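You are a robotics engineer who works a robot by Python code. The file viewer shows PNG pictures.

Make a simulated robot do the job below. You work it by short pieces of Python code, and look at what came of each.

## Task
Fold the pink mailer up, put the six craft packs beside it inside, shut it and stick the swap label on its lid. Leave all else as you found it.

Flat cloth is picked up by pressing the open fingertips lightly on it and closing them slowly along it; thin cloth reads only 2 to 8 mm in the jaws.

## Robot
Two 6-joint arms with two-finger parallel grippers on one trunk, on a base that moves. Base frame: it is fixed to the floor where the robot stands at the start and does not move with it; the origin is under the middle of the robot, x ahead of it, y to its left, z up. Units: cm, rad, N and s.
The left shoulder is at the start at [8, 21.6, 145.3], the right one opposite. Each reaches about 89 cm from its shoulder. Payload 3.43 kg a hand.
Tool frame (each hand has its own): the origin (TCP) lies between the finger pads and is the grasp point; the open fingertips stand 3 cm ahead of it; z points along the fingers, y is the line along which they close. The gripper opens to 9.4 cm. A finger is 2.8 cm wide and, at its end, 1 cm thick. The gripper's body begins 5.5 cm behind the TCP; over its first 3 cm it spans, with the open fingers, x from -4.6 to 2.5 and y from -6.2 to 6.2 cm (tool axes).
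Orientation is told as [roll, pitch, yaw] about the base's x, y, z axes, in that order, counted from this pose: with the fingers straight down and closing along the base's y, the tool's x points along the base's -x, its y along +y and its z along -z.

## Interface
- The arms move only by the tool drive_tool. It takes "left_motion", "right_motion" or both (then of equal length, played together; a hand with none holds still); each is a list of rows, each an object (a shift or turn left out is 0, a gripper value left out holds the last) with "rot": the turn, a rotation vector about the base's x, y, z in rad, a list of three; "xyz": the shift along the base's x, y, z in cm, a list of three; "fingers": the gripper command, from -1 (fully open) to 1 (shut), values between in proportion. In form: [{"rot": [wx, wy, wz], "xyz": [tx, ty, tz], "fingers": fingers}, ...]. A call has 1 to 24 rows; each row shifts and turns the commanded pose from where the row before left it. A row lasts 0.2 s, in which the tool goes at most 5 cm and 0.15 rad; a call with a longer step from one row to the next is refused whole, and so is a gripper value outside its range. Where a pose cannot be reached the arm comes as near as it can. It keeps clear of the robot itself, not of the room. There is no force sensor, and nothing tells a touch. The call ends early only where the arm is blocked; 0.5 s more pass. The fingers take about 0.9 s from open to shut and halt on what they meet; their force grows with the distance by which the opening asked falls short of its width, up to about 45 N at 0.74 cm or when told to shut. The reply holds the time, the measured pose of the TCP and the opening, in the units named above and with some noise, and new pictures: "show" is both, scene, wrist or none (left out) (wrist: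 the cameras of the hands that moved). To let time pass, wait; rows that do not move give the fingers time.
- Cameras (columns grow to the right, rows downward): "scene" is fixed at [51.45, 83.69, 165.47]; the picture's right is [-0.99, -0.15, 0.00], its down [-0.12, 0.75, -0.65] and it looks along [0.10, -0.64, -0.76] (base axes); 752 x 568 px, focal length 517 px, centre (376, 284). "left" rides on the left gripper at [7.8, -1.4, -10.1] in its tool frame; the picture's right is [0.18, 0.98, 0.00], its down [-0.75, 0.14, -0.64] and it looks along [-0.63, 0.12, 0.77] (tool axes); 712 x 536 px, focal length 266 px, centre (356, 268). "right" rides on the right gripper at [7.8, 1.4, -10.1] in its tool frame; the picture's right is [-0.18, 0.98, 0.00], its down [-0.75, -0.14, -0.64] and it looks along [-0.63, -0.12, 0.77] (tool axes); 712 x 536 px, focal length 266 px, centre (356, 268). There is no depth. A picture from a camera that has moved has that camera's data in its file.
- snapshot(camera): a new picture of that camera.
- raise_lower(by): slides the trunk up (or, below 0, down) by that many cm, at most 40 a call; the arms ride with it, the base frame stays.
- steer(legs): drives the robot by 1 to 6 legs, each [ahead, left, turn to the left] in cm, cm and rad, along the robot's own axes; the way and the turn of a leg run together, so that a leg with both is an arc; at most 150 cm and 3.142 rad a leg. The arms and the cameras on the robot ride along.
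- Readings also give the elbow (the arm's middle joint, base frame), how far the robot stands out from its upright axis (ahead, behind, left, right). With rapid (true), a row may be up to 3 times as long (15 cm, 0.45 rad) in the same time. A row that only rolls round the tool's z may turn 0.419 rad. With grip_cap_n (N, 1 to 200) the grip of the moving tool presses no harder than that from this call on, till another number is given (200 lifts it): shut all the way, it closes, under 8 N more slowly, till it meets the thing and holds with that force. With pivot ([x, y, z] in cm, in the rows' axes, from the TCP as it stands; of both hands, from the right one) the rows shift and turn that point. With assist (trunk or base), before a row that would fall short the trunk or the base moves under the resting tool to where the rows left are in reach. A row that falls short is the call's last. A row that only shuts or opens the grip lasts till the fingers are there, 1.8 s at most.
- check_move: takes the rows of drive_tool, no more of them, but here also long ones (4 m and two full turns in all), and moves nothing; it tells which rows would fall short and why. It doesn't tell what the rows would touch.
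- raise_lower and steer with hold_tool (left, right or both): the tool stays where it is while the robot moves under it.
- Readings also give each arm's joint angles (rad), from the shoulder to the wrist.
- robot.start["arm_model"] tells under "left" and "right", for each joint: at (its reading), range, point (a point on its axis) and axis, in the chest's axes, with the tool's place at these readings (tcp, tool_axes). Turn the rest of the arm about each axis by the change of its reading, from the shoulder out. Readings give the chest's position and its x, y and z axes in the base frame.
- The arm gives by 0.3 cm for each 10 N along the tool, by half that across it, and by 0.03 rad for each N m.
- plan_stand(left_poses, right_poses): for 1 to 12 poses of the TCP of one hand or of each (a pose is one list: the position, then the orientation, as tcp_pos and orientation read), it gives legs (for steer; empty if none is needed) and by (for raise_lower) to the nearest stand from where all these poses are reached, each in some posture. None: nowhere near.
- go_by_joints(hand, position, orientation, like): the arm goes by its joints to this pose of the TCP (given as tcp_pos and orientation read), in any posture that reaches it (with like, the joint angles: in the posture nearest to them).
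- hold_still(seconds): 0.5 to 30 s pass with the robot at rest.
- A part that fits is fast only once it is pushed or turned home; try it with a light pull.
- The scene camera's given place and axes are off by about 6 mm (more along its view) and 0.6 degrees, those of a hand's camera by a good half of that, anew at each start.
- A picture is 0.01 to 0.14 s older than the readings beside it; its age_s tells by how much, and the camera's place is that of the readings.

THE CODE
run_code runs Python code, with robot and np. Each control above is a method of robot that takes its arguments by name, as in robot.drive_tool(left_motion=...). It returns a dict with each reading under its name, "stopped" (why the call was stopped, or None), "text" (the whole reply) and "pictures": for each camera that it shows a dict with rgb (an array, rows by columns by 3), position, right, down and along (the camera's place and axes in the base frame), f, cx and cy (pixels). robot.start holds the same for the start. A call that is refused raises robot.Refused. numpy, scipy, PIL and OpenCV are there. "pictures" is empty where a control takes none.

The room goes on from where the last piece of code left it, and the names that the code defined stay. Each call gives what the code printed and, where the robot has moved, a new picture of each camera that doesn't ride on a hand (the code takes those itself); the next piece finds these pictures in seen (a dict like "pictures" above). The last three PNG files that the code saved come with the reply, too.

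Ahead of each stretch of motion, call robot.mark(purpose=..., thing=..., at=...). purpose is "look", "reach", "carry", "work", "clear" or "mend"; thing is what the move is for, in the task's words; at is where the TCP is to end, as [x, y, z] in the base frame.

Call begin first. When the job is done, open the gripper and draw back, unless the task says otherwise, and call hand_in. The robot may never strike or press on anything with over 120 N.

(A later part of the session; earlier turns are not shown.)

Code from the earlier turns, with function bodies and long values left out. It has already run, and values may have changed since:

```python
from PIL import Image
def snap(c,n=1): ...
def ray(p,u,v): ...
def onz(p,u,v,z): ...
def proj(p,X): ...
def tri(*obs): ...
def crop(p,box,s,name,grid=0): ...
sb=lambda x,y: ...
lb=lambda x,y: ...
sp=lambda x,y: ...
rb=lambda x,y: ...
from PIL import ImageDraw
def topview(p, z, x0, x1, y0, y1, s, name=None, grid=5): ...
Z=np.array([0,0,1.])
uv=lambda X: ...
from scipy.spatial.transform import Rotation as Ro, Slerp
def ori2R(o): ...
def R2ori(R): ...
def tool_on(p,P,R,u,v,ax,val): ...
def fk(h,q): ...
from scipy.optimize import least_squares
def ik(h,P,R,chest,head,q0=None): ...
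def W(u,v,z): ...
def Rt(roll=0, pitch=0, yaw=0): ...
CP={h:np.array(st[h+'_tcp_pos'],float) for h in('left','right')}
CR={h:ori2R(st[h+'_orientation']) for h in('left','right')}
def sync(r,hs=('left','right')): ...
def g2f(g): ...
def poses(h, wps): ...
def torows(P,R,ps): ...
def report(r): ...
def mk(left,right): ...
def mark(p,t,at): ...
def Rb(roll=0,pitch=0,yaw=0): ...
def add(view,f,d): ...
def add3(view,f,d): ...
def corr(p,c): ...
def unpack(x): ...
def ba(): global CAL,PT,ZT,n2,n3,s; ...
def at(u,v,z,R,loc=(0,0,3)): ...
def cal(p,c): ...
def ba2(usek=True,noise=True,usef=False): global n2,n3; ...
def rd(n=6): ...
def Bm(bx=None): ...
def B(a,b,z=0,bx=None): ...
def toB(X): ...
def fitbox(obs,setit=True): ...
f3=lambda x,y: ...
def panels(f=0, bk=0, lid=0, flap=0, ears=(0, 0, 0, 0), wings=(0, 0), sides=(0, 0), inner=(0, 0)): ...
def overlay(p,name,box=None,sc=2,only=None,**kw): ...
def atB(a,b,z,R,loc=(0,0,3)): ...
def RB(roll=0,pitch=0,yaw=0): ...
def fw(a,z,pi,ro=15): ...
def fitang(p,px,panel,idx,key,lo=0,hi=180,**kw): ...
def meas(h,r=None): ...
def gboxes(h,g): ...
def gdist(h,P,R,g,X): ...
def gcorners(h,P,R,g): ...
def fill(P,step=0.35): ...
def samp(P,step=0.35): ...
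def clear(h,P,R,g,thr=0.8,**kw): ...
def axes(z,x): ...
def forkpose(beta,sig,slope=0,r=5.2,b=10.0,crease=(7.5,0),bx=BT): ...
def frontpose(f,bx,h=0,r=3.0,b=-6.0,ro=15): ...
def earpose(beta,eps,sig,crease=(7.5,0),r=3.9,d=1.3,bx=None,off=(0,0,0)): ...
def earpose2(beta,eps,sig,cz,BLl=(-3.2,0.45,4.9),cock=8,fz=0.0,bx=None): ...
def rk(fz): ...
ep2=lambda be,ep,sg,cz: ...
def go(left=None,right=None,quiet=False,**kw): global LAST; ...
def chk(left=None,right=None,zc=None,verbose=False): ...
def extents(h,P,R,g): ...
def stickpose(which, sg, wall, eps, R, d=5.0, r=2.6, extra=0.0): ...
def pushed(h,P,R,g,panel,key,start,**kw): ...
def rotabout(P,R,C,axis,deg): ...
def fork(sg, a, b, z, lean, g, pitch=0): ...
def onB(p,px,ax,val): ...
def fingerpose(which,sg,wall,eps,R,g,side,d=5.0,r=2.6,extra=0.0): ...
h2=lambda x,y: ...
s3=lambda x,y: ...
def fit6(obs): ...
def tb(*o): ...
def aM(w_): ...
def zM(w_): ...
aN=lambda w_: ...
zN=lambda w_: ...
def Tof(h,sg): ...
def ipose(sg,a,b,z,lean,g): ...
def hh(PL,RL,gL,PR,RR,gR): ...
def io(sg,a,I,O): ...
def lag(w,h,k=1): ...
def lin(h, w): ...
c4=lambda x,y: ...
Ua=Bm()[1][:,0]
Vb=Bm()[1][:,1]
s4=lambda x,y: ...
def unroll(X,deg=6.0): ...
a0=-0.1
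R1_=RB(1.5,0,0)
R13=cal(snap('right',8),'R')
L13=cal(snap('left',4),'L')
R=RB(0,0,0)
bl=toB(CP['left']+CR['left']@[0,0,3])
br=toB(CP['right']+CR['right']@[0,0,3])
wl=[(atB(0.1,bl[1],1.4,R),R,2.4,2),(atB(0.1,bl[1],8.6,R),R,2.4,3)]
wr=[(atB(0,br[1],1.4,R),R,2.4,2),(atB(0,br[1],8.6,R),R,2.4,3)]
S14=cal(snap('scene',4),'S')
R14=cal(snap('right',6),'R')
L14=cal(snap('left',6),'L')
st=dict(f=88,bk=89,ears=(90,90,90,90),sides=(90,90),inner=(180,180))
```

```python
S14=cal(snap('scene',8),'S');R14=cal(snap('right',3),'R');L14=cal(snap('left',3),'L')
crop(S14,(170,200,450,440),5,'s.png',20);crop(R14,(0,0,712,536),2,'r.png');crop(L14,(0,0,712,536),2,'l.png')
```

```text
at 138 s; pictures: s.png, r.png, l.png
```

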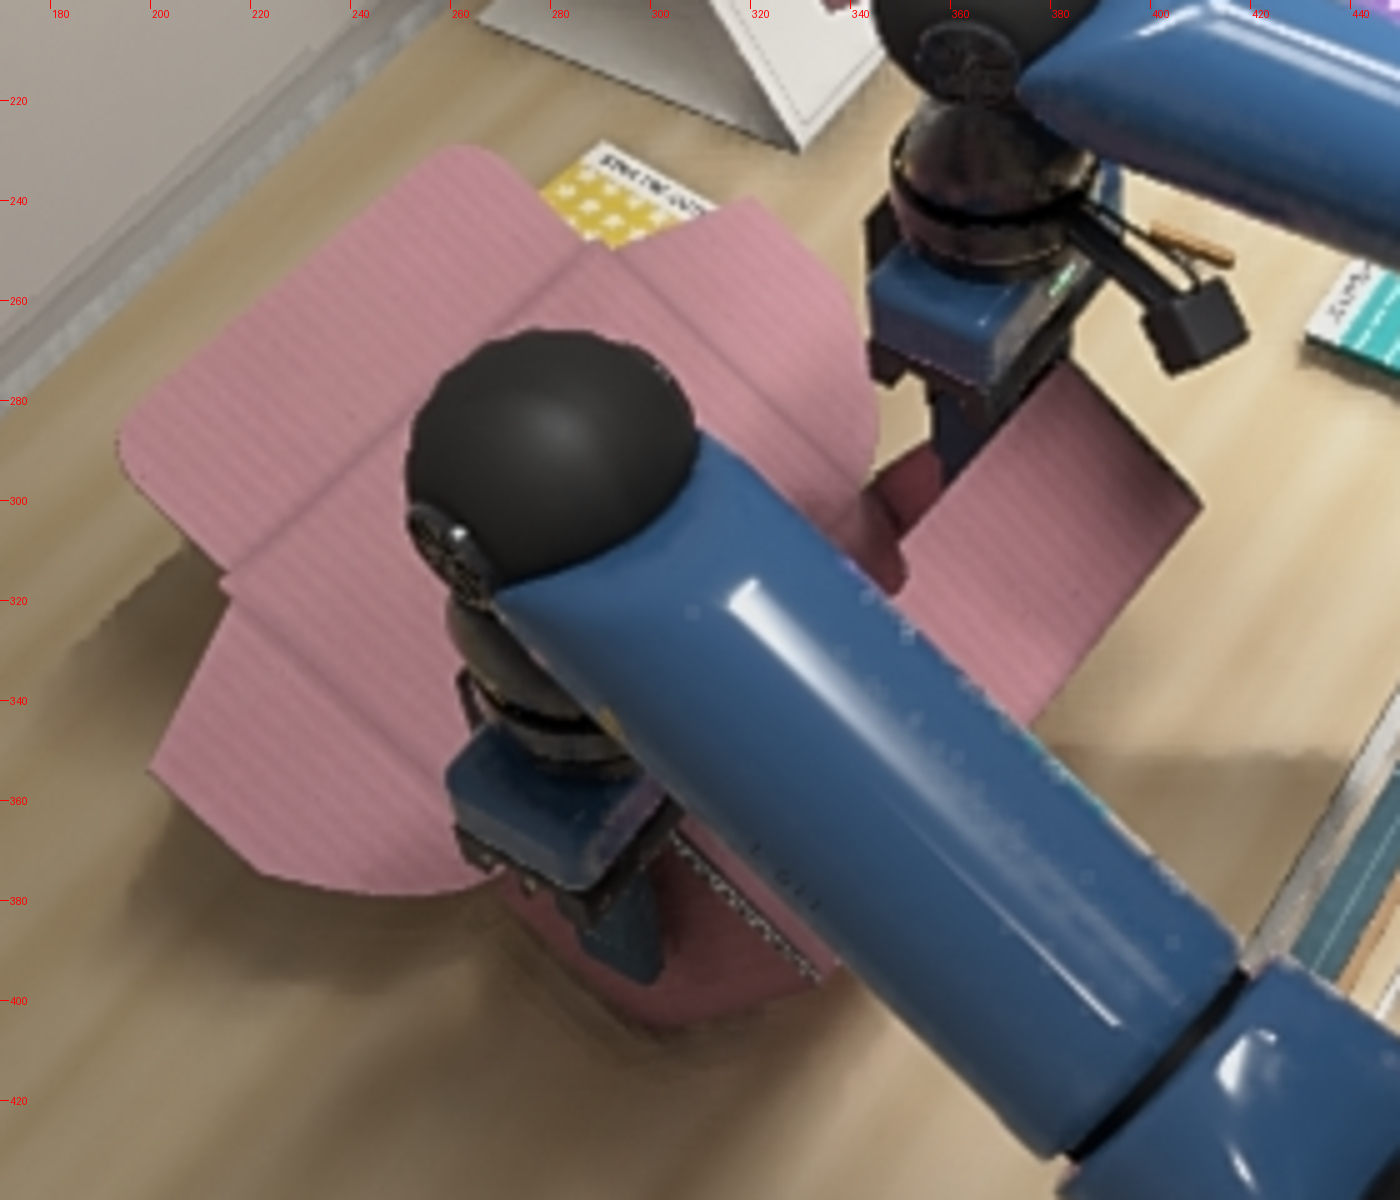

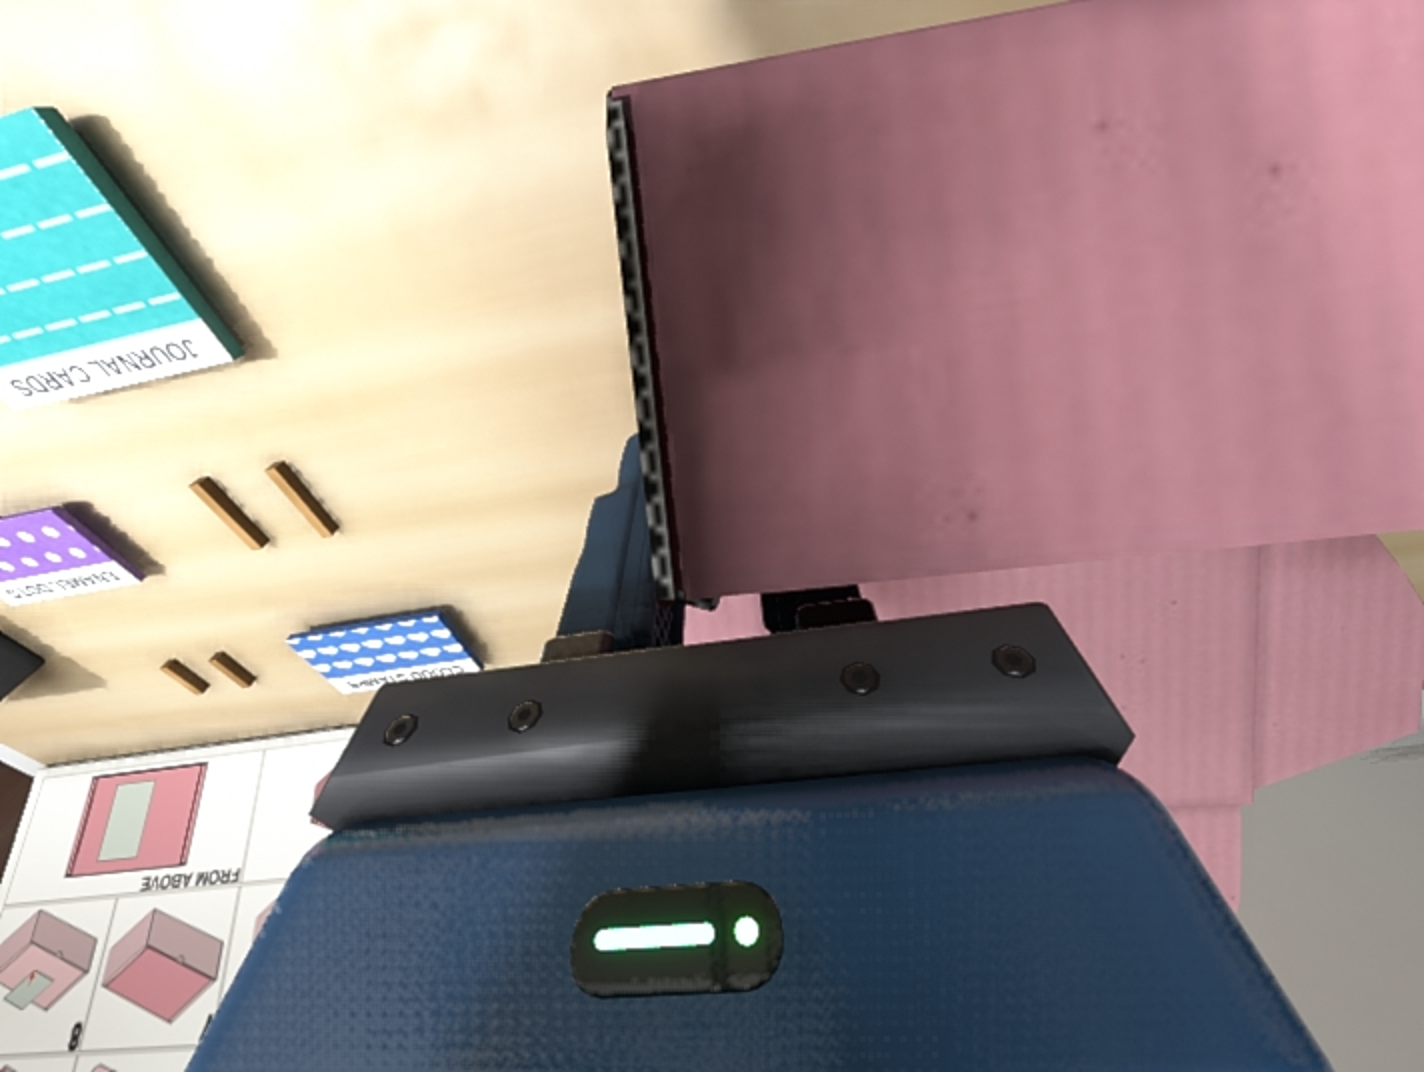

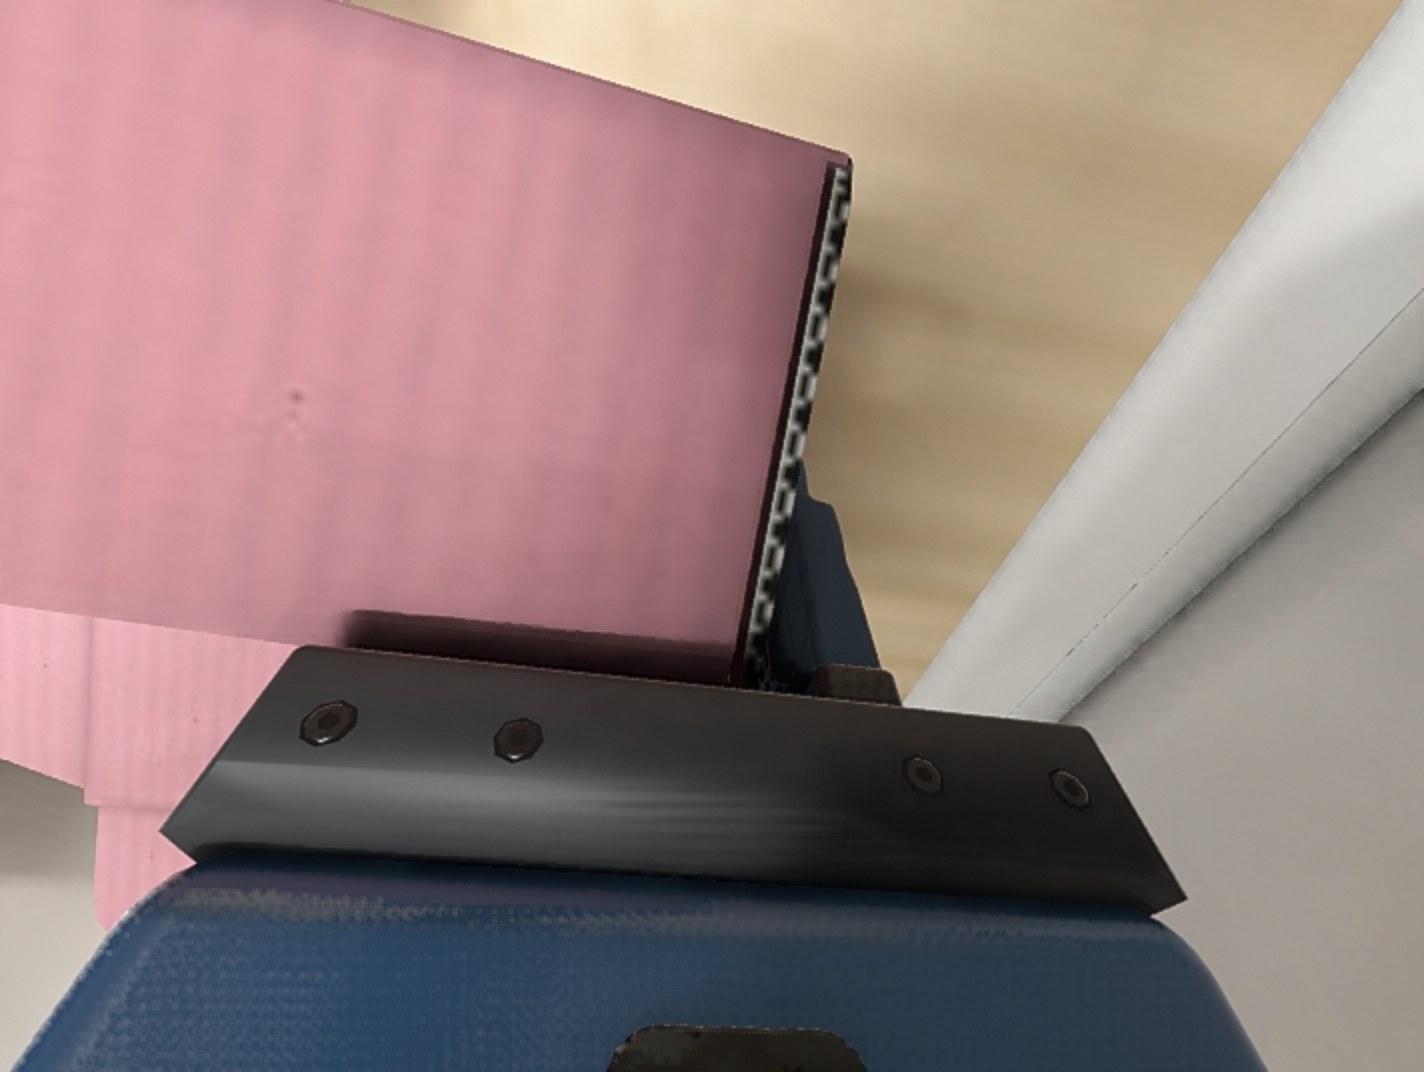

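```python
s5=lambda x,y:(170+x/5,200+y/5)
print('fbR',*tb((R14,h2(612,90)),(S14,s5(1203,508))))
print('ftR',*tb((R14,h2(685,597)),(S14,s5(1068,358))))
print('fbL',*tb((L14,h2(850,155)),(S14,s5(822,982))))
print('lidfL',*tb((L14,h2(85,803)),(S14,s5(222,583)),(R14,h2(1252,803))))
print('wingL',*tb((S14,s5(149,769)),(R14,h2(1422,742))))
obs=[(R14,(-7.65,-11.3,-0.15),h2(612,90)),(S14,(-7.65,-11.3,-0.15),s5(1203,508)),(R14,(-7.75,-11.05,7.18),h2(685,597)),(S14,(-7.75,-11.05,7.18),s5(1068,358)),(L14,(-7.65,11.3,-0.15),h2(850,155)),(S14,(-7.65,11.3,-0.15),s5(822,982)),(S14,(7.55,11.35,-0.15),s5(650,1024))]
o,Rb_=Bm()
def f(x):
    Rr=Rb_@Ro.from_rotvec(np.radians(x[3:])).as_matrix();oo=o+Rb_@x[:3]
    return np.concatenate([proj(p,oo+Rr@np.array(q))-np.array(a) for p,q,a in obs])
t=least_squares(f,[2,0,5,0,45,0],loss='soft_l1');print(t.x.round(2),t.fun.round(1));X6=t.x
Rr=Ro.from_rotvec(np.radians(X6[3:])).as_matrix()
for q in [(7.6,-11.3,-0.19),(7.6,11.3,-0.19),(-7.5,-11,7.2),(-7.5,11,7.2),(7.5,0,7.3)]: print(q,(X6[:3]+Rr@np.array(q)).round(2))
def overlay6(p,name,x6,box=None,sc=2,only=None,**kw):
    box=box or (0,0,p['rgb'].shape[1],p['rgb'].shape[0])
    im=Image.fromarray(p['rgb']).crop(box).resize((int((box[2]-box[0])*sc),int((box[3]-box[1])*sc)),Image.BICUBIC);d=ImageDraw.Draw(im)
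    o,R=Bm();o=o+R@x6[:3];R=R@Ro.from_rotvec(np.radians(x6[3:])).as_matrix()
    for k,P in panels(**kw).items():
        if only and k not in only: continue
        X=o+P@R.T
        for i in range(len(X)):
            seg=X[i]+np.linspace(0,1,12)[:,None]*(X[(i+1)%len(X)]-X[i]);ok=(seg-np.array(p['position']))@np.array(p['along'])>1
            q=(proj(p,seg[ok])-box[:2])*sc
            if len(q)>1: d.line([tuple(t) for t in q],fill=(0,200,0),width=1)
    im.save(name)
st=dict(f=89,bk=86,lid=-10,ears=(90,90,90,90),sides=(90,90),inner=(180,180))
overlay6(S14,'s.png',X6,(170,200,450,440),5,only=('base','front','back','lid','sR','iR','sL','wL','wR'),**st)
S14b=dict(S14);S14b['rgb']=np.clip((S14['rgb']/255.)**0.6*255,0,255).astype(np.uint8)
crop(S14b,(325,265,385,330),16,'s2.png',10);crop(S14b,(260,350,350,420),12,'s3.png',10)
```

```text
fbR [ -8.4  -10.85  11.69] [array([-2.2, -2.6]), array([-0.4,  0. ])]
ftR [ -2.94 -10.78  16.64] [array([-0.2,  0.4]), array([0. , 0.1])]
fbL [-7.51 11.81 12.33] [array([-0.1, -1. ]), array([-0.1, -0. ])]
lidfL [11.73  4.5  15.06] [array([164.5,  38.7]), array([ 49. , -13.9]), array([20.6, 12.1])]
wingL [17.48 15.81 10.15] [array([-0.6, -1.5]), array([ 0.9, -3.2])]
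[-3.27  0.51  6.03  2.62 53.69 -1.17] [ 0.2 -0.4 -0.9 -0.1 -0.   0.2 -1.9  0.4 -0.5 -0.2 -0.2 -0.6 -3.3  1.1]
(7.6, -11.3, -0.19) [  0.65 -10.75  -0.55]
(7.6, 11.3, -0.19) [ 1.5  11.82  0.14]
(-7.5, -11, 7.2) [ -2.32 -10.84  16.  ]
(-7.5, 11, 7.2) [-1.5  11.13 16.67]
(7.5, 0, 7.3) [7.05 0.18 4.3 ]
at 138 s; pictures: s.png, s2.png, s3.png
```

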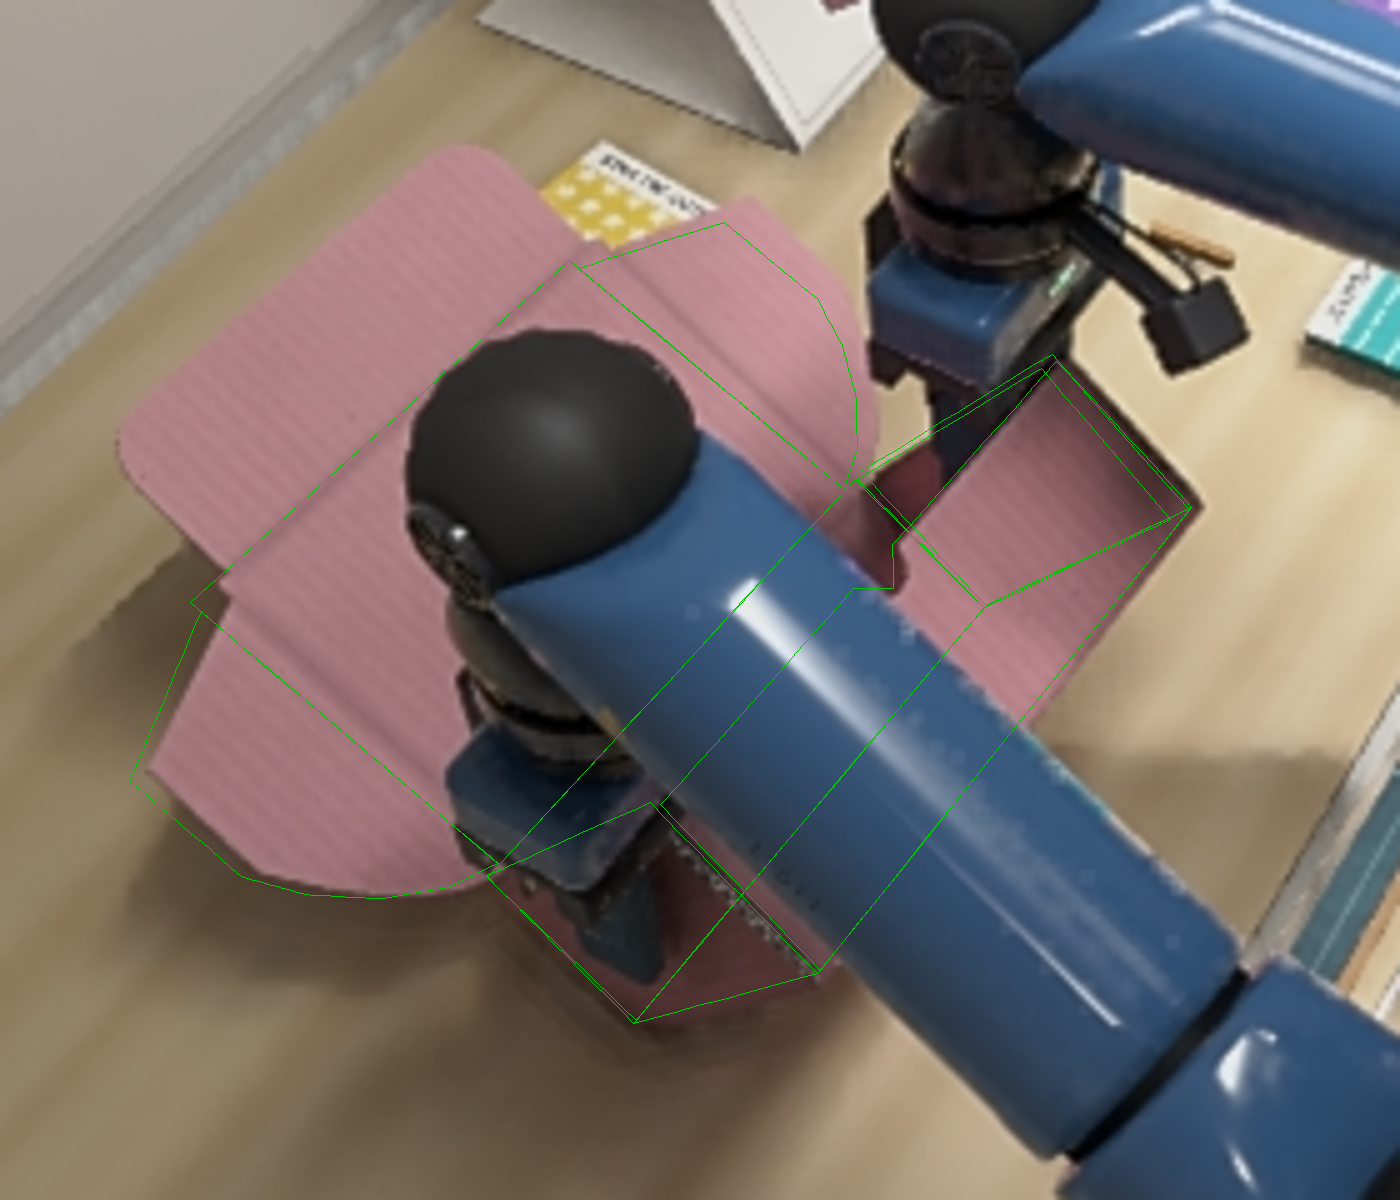

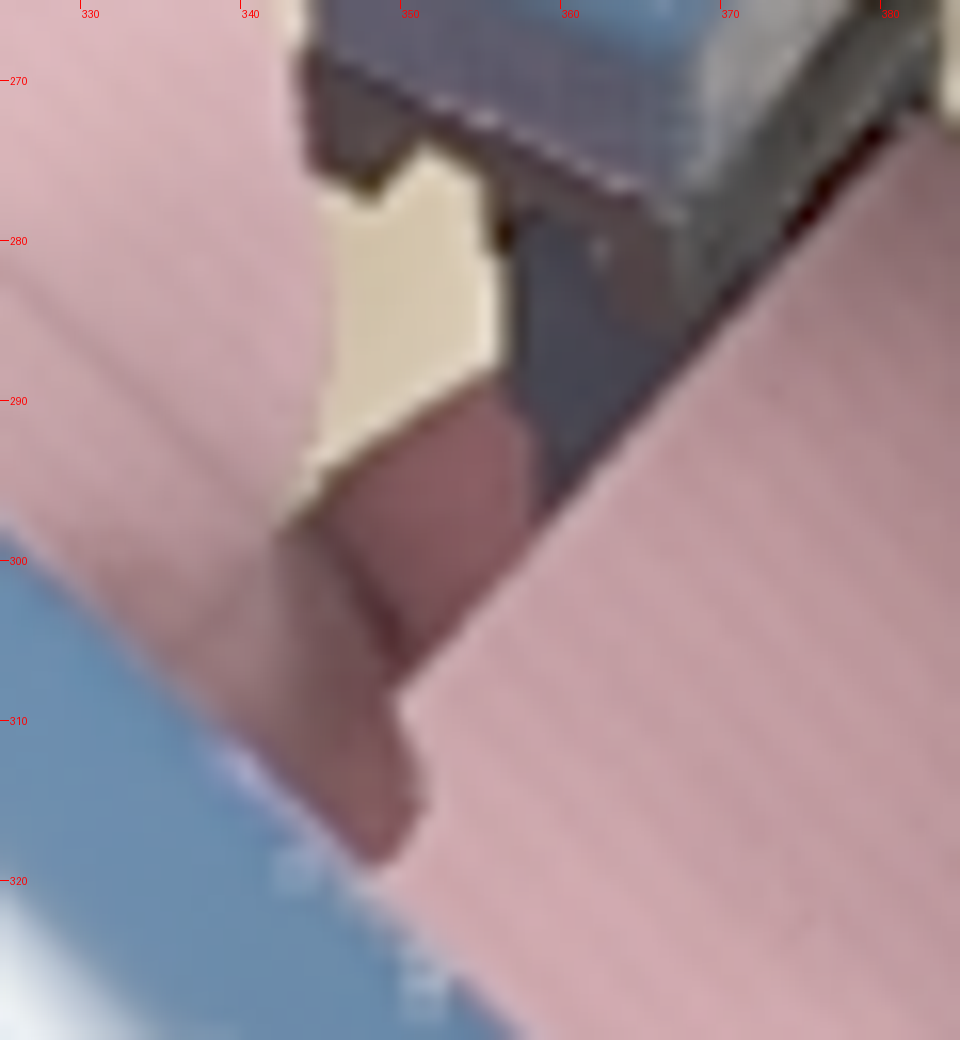

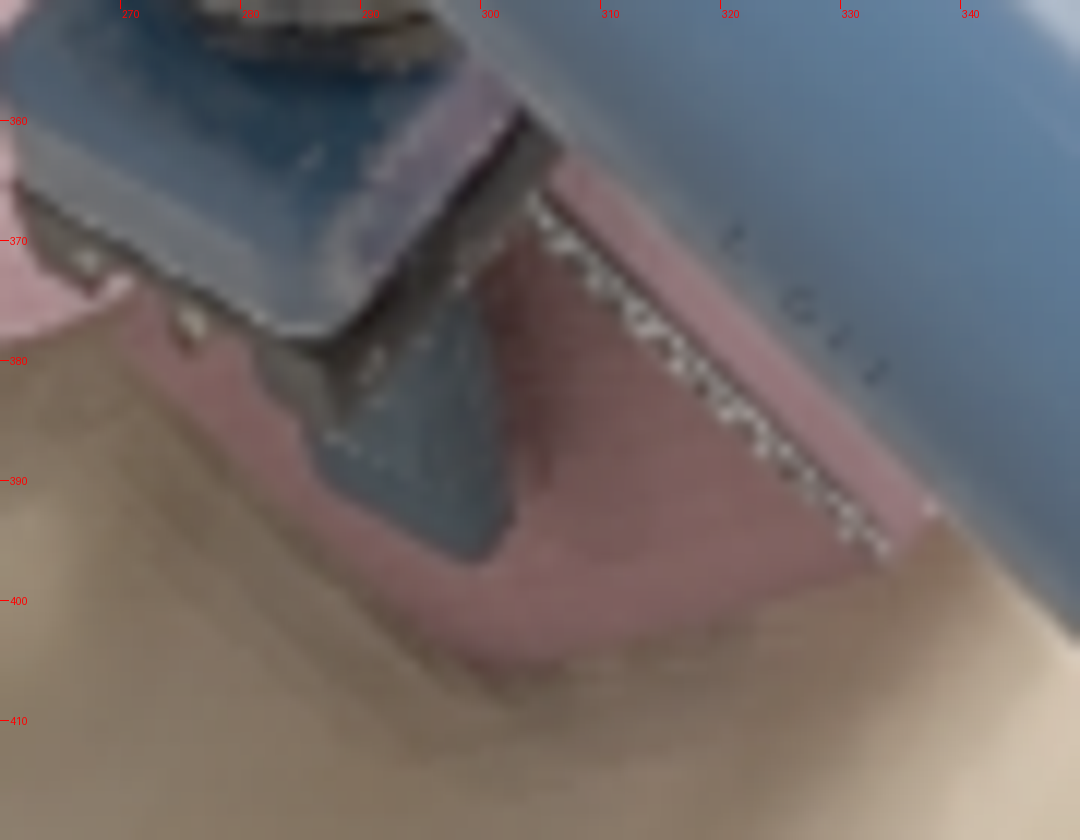

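```python
S14=cal(snap('scene',16),'S');S14b=dict(S14);S14b['rgb']=np.clip((S14['rgb']/255.)**0.7*255,0,255).astype(np.uint8)
def f2(x):
    Rr=Ro.from_rotvec(np.radians(x[3:])).as_matrix()
    return np.r_[f(x),[10*((x[:3]+Rr@np.array([7.6,s*11.3,-0.19]))[2]+0.15) for s in(1,-1)]]
t=least_squares(f2,X6,loss='soft_l1');print(t.x.round(2),t.fun.round(1));X6=t.x
box=(330,280,375,325);sc=22
im=Image.fromarray(S14b['rgb']).crop(box).resize((45*sc,45*sc),Image.BICUBIC);d=ImageDraw.Draw(im)
o,R=Bm();o6=o+R@X6[:3];R6=R@Ro.from_rotvec(np.radians(X6[3:])).as_matrix()
for ph,c in((180,(0,200,0)),(170,(0,0,255)),(160,(255,255,0))):
    P=panels(sides=(90,90),inner=(ph,180))['iR'];q=(proj(S14,o6+P[[3,2]]@R6.T)-box[:2])*sc;d.line([tuple(t) for t in q],fill=c);print(ph,np.degrees(np.arctan2(*(q[1]-q[0])[::-1])))
im.save('s2.png')
R14=cal(snap('right',8),'R');R14b=dict(R14);R14b['rgb']=np.clip((R14['rgb']/255.)**0.5*255,0,255).astype(np.uint8);crop(R14b,(300,260,460,340),8,'r.png',10)
```

```text
[-3.2   0.45  5.98  2.14 53.06 -1.49] [ 0.1 -0.8 -0.9 -0.1  0.7  0.5 -1.7  0.4 -2.1 -0.2 -0.2  0.  -3.5  0.4  1.8 -3. ]
180 45.33334520472062
170 53.94090054168284
160 62.50672929005006
at 138 s; pictures: s2.png, r.png
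```

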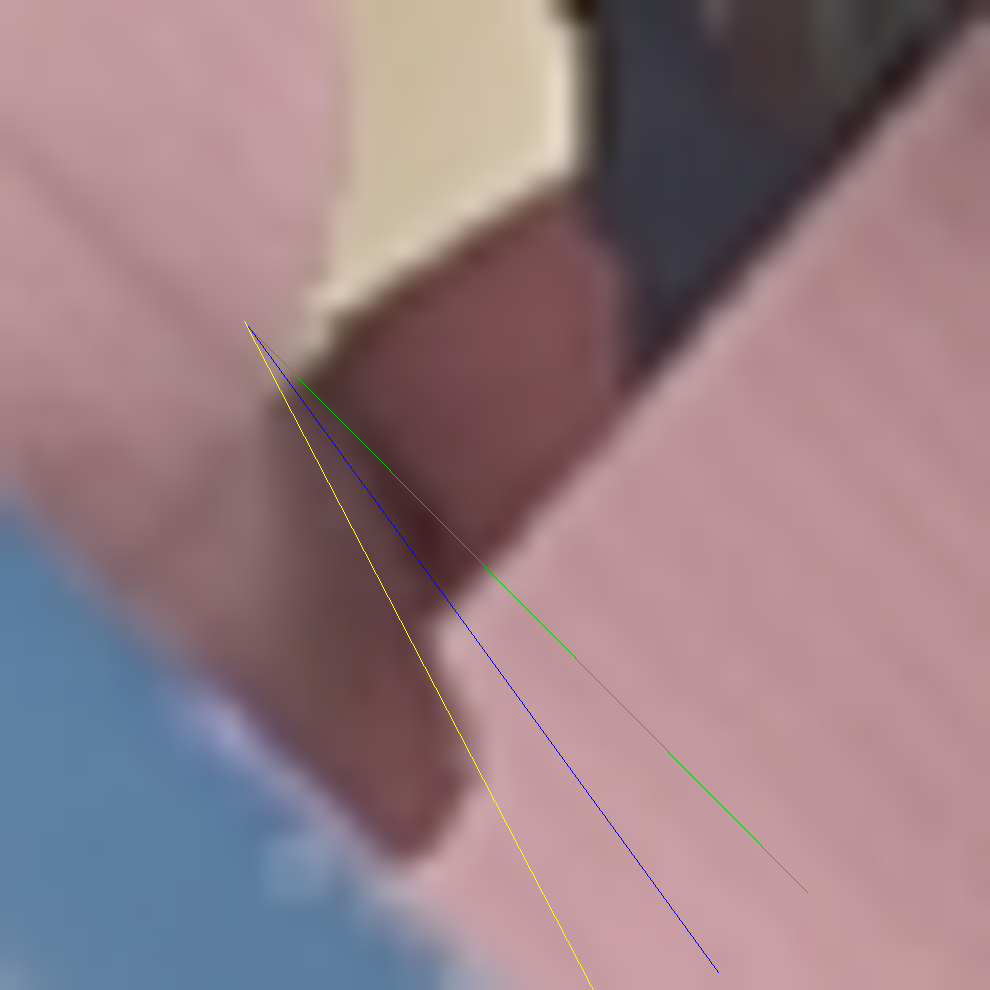

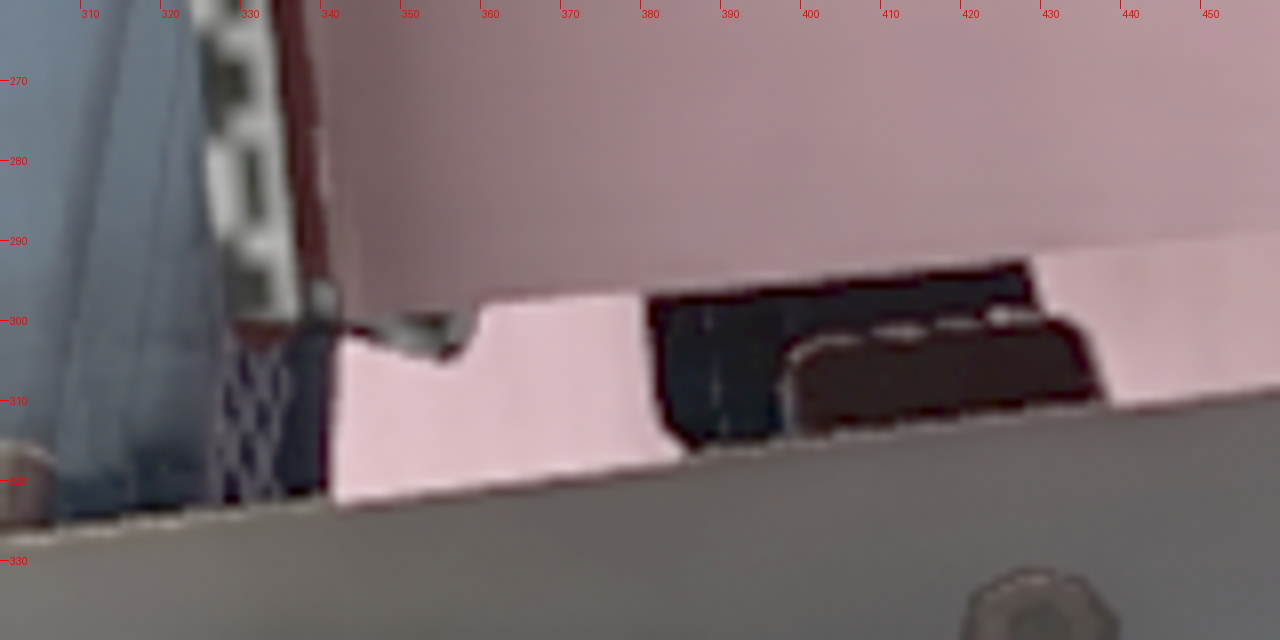

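```python
E0=B(1.1,0,-0.15)
def arc(h,deg,da,dz):
    P,R=rotabout(CP[h],CR[h],E0,Vb,-deg);return P+da*Ua+dz*Z,R
W_={}
for h in('left','right'):
    w=[(None,None,0,4)]
    for k in range(1,7): w.append(arc(h,33*k/6,6.5*k/6,0.35 if k<6 else 0.1)+(0,1))
    P,R=w[-1][:2];tp=toB(P+R@[0,0,3]);print(h,tp.round(2),extents(h,P,R,1.3))
    w+=[(P,R,2.1,3),(atB(0.7,tp[1],5.6,R),R,2.1,2),(atB(-0.3,tp[1],4.2,R),R,2.1,2)]
    W_[h]=w
print(Ro.from_matrix(W_['left'][-1][1]@RB(0,-33,0).T).magnitude())
ok=chk(**W_)
```

```text
left [ 2.   11.15  6.74] low 6.1 f+10, vmax 72.1 body6
right [  1.91 -10.95   6.69] low 6.1 f+10, vmax 50.0 body6
8.491804061703131e-17
left 17 rows; max err 0.0 at 0 qmin [-0.23 -0.23  0.    1.78 -0.13 -1.94  0.15] qmax [-0.16  0.16  0.    1.97  0.   -1.14  0.24] maxstep 0.15
right 17 rows; max err 0.0 at 15 qmin [-0.51 -0.15  0.    1.72 -0.29 -1.92  0.37] qmax [-0.35  0.2   0.    1.9   0.   -1.22  0.56] maxstep 0.14
every row is in reach
at 138 s; pictures: scene
```

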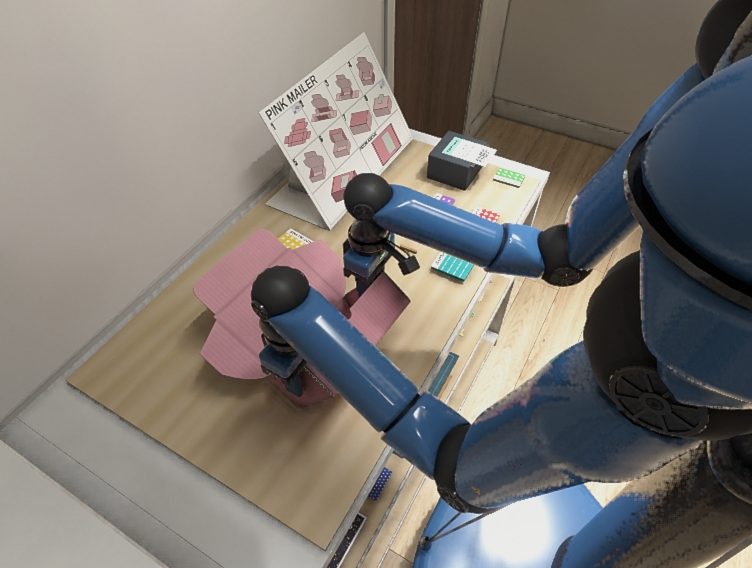

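```python
mark('mend','pink mailer',W_['right'][6][0])
go(left=W_['left'][:7],right=W_['right'][:7])
S15=cal(snap('scene',4),'S');R15=cal(snap('right',3),'R');L15=cal(snap('left',3),'L')
x6=np.r_[np.array([7.6,0,-0.05])-Ro.from_euler('y',20,degrees=True).apply([7.6,0,-0.19]),0,20,0]
st=dict(f=89,bk=88,lid=-3,ears=(90,90,90,90),sides=(90,90),inner=(178,178));on=('base','front','back','lid','sR','iR','sL','iL','wL','wR')
overlay6(S15,'s.png',x6,(200,180,520,460),4,only=on,**st);overlay6(R15,'r.png',x6,(0,0,712,400),2,only=on,**st);overlay6(L15,'l.png',x6,(0,0,712,400),2,only=on,**st)
```

```text
left uvz [51.   66.64 90.19] err [-0.37  0.04 -0.15] rot err [ 0.07 -1.15 -0.91] gap 1.27 q [-0.22 -0.18  0.    1.96 -0.12 -1.2   0.2 ]
right uvz [50.81 44.54 90.58] err [-0.09  0.03  0.29] rot err [ 0.09 -0.35 -0.91] gap 1.26 q [-0.48 -0.09  0.    1.9  -0.28 -1.29  0.52]
t 141.2 chest [  3.07  51.77 140.42] stopped None
at 141 s; pictures: scene, s.png, r.png, l.png
```

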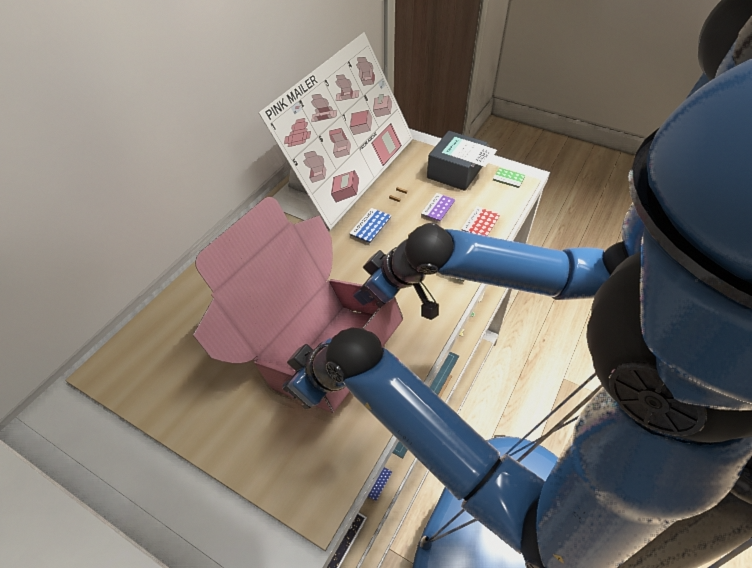

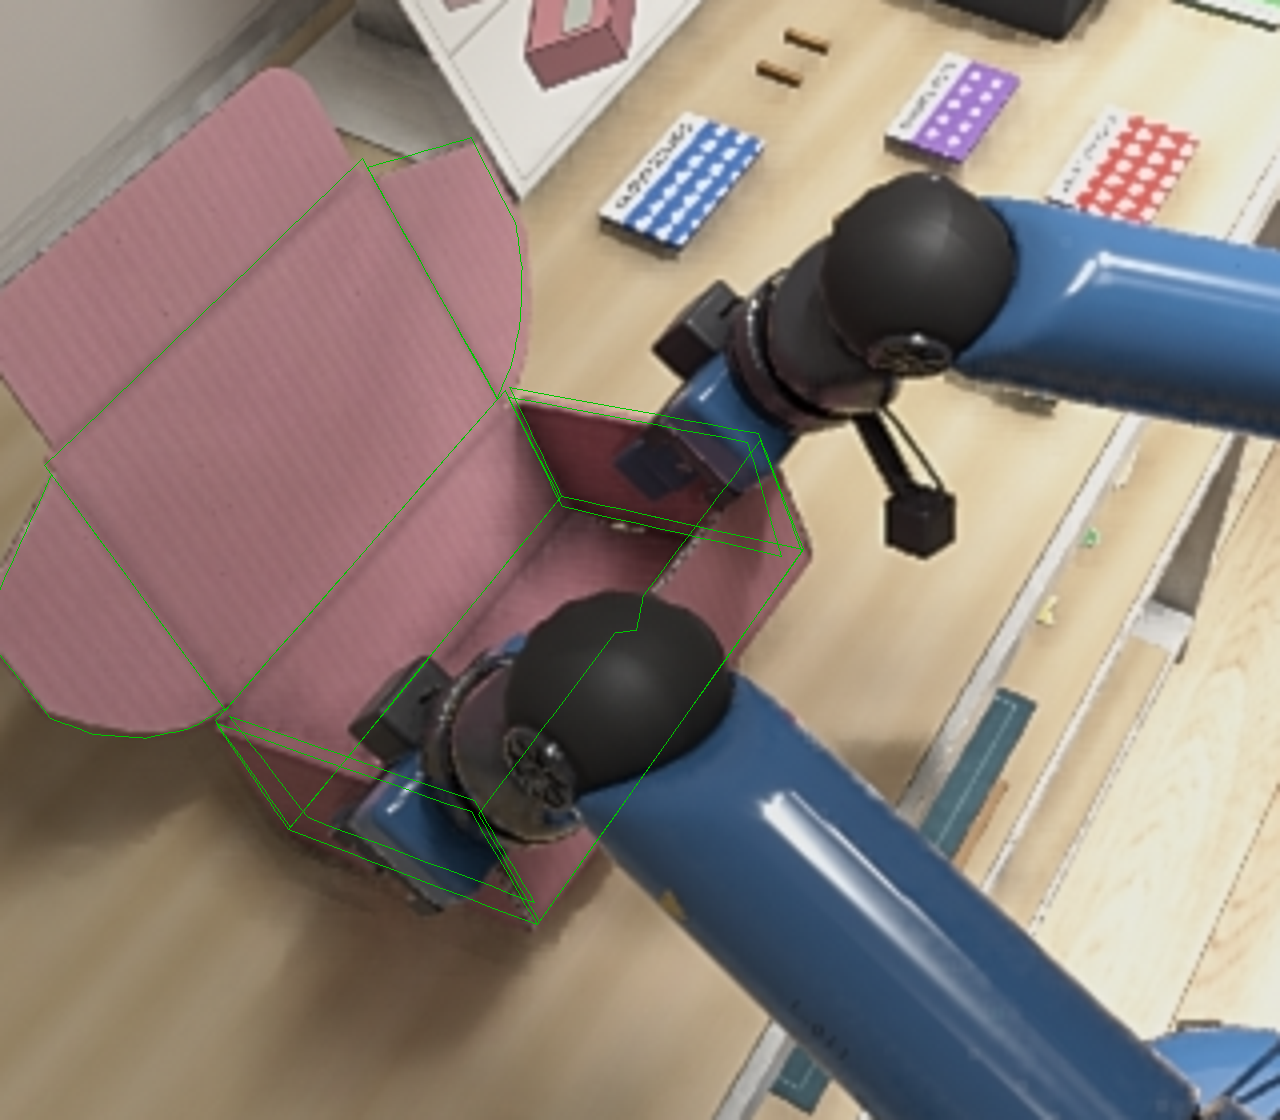

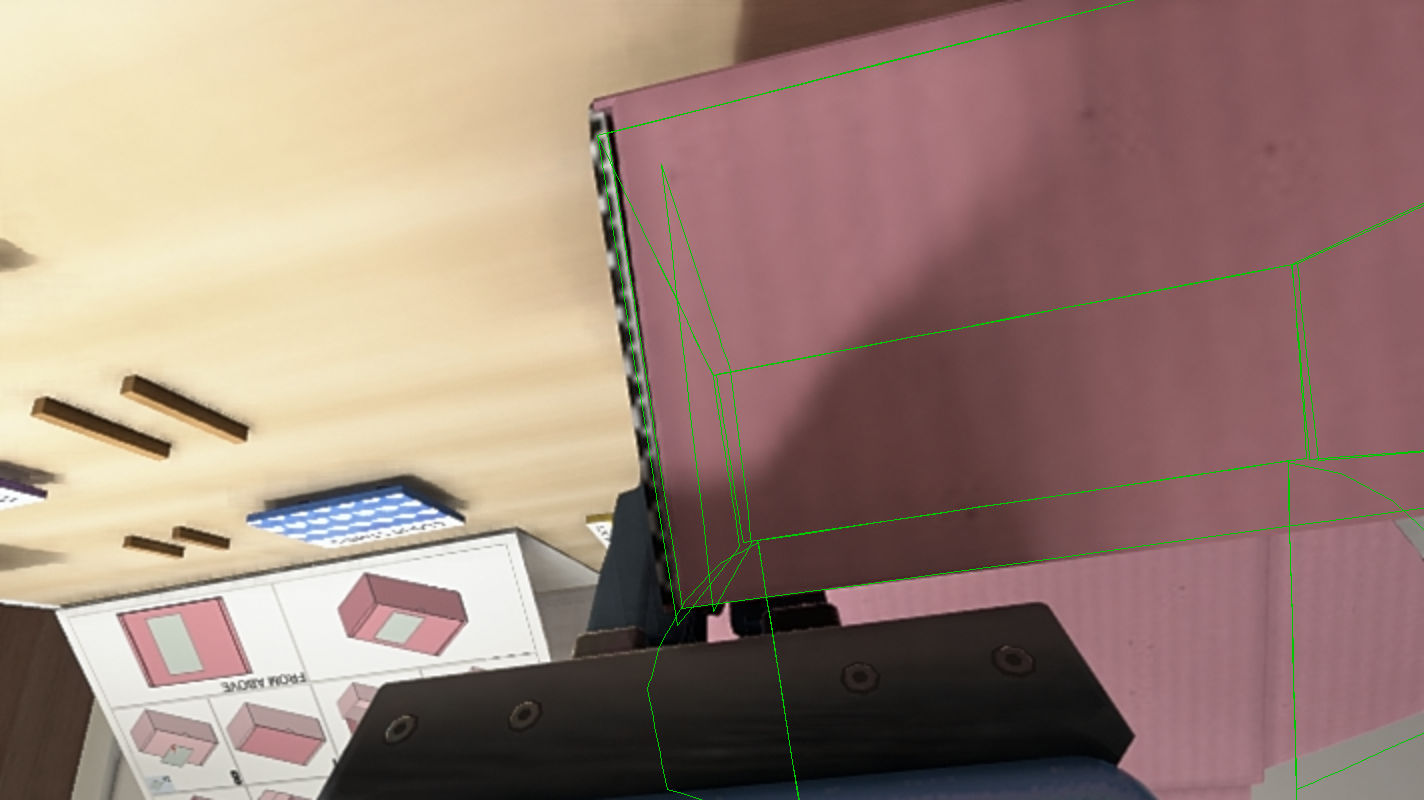

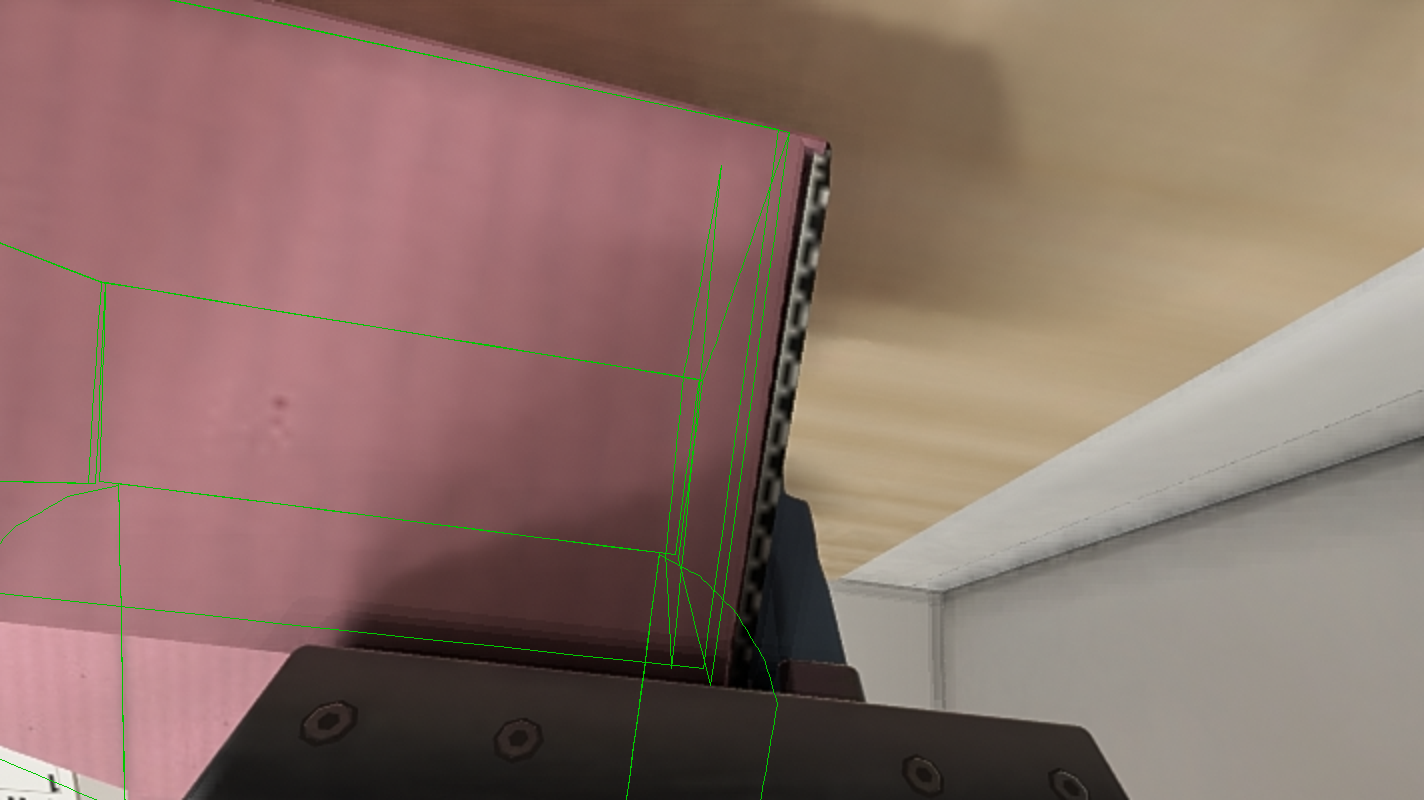

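```python
mark('mend','pink mailer',W_['right'][-1][0])
go(left=W_['left'][7:],right=W_['right'][7:])
S15=cal(snap('scene',4),'S');R15=cal(snap('right',3),'R');L15=cal(snap('left',3),'L')
st=dict(f=89,bk=88,lid=0,ears=(90,90,90,90),sides=(90,90),inner=(178,178))
overlay(S15,'s.png',(200,180,520,460),4,only=on,**st);overlay(R15,'r.png',(0,0,712,400),2,only=on,**st);overlay(L15,'l.png',(0,0,712,400),2,only=on,**st)
```

```text
left uvz [48.99 66.56 87.8 ] err [-0.09 -0.08  0.  ] rot err [-0.12 -0.97 -0.47] gap 2.09 q [-0.24 -0.24  0.    1.94 -0.13 -1.12  0.24]
right uvz [48.74 44.52 87.93] err [ 0.05 -0.03  0.13] rot err [ 0.19 -0.06  0.07] gap 2.07 q [-0.51 -0.15  0.    1.87 -0.29 -1.22  0.56]
t 143.5 chest [  3.29  51.73 140.43] stopped None
at 144 s; pictures: scene, s.png, r.png, l.png
```

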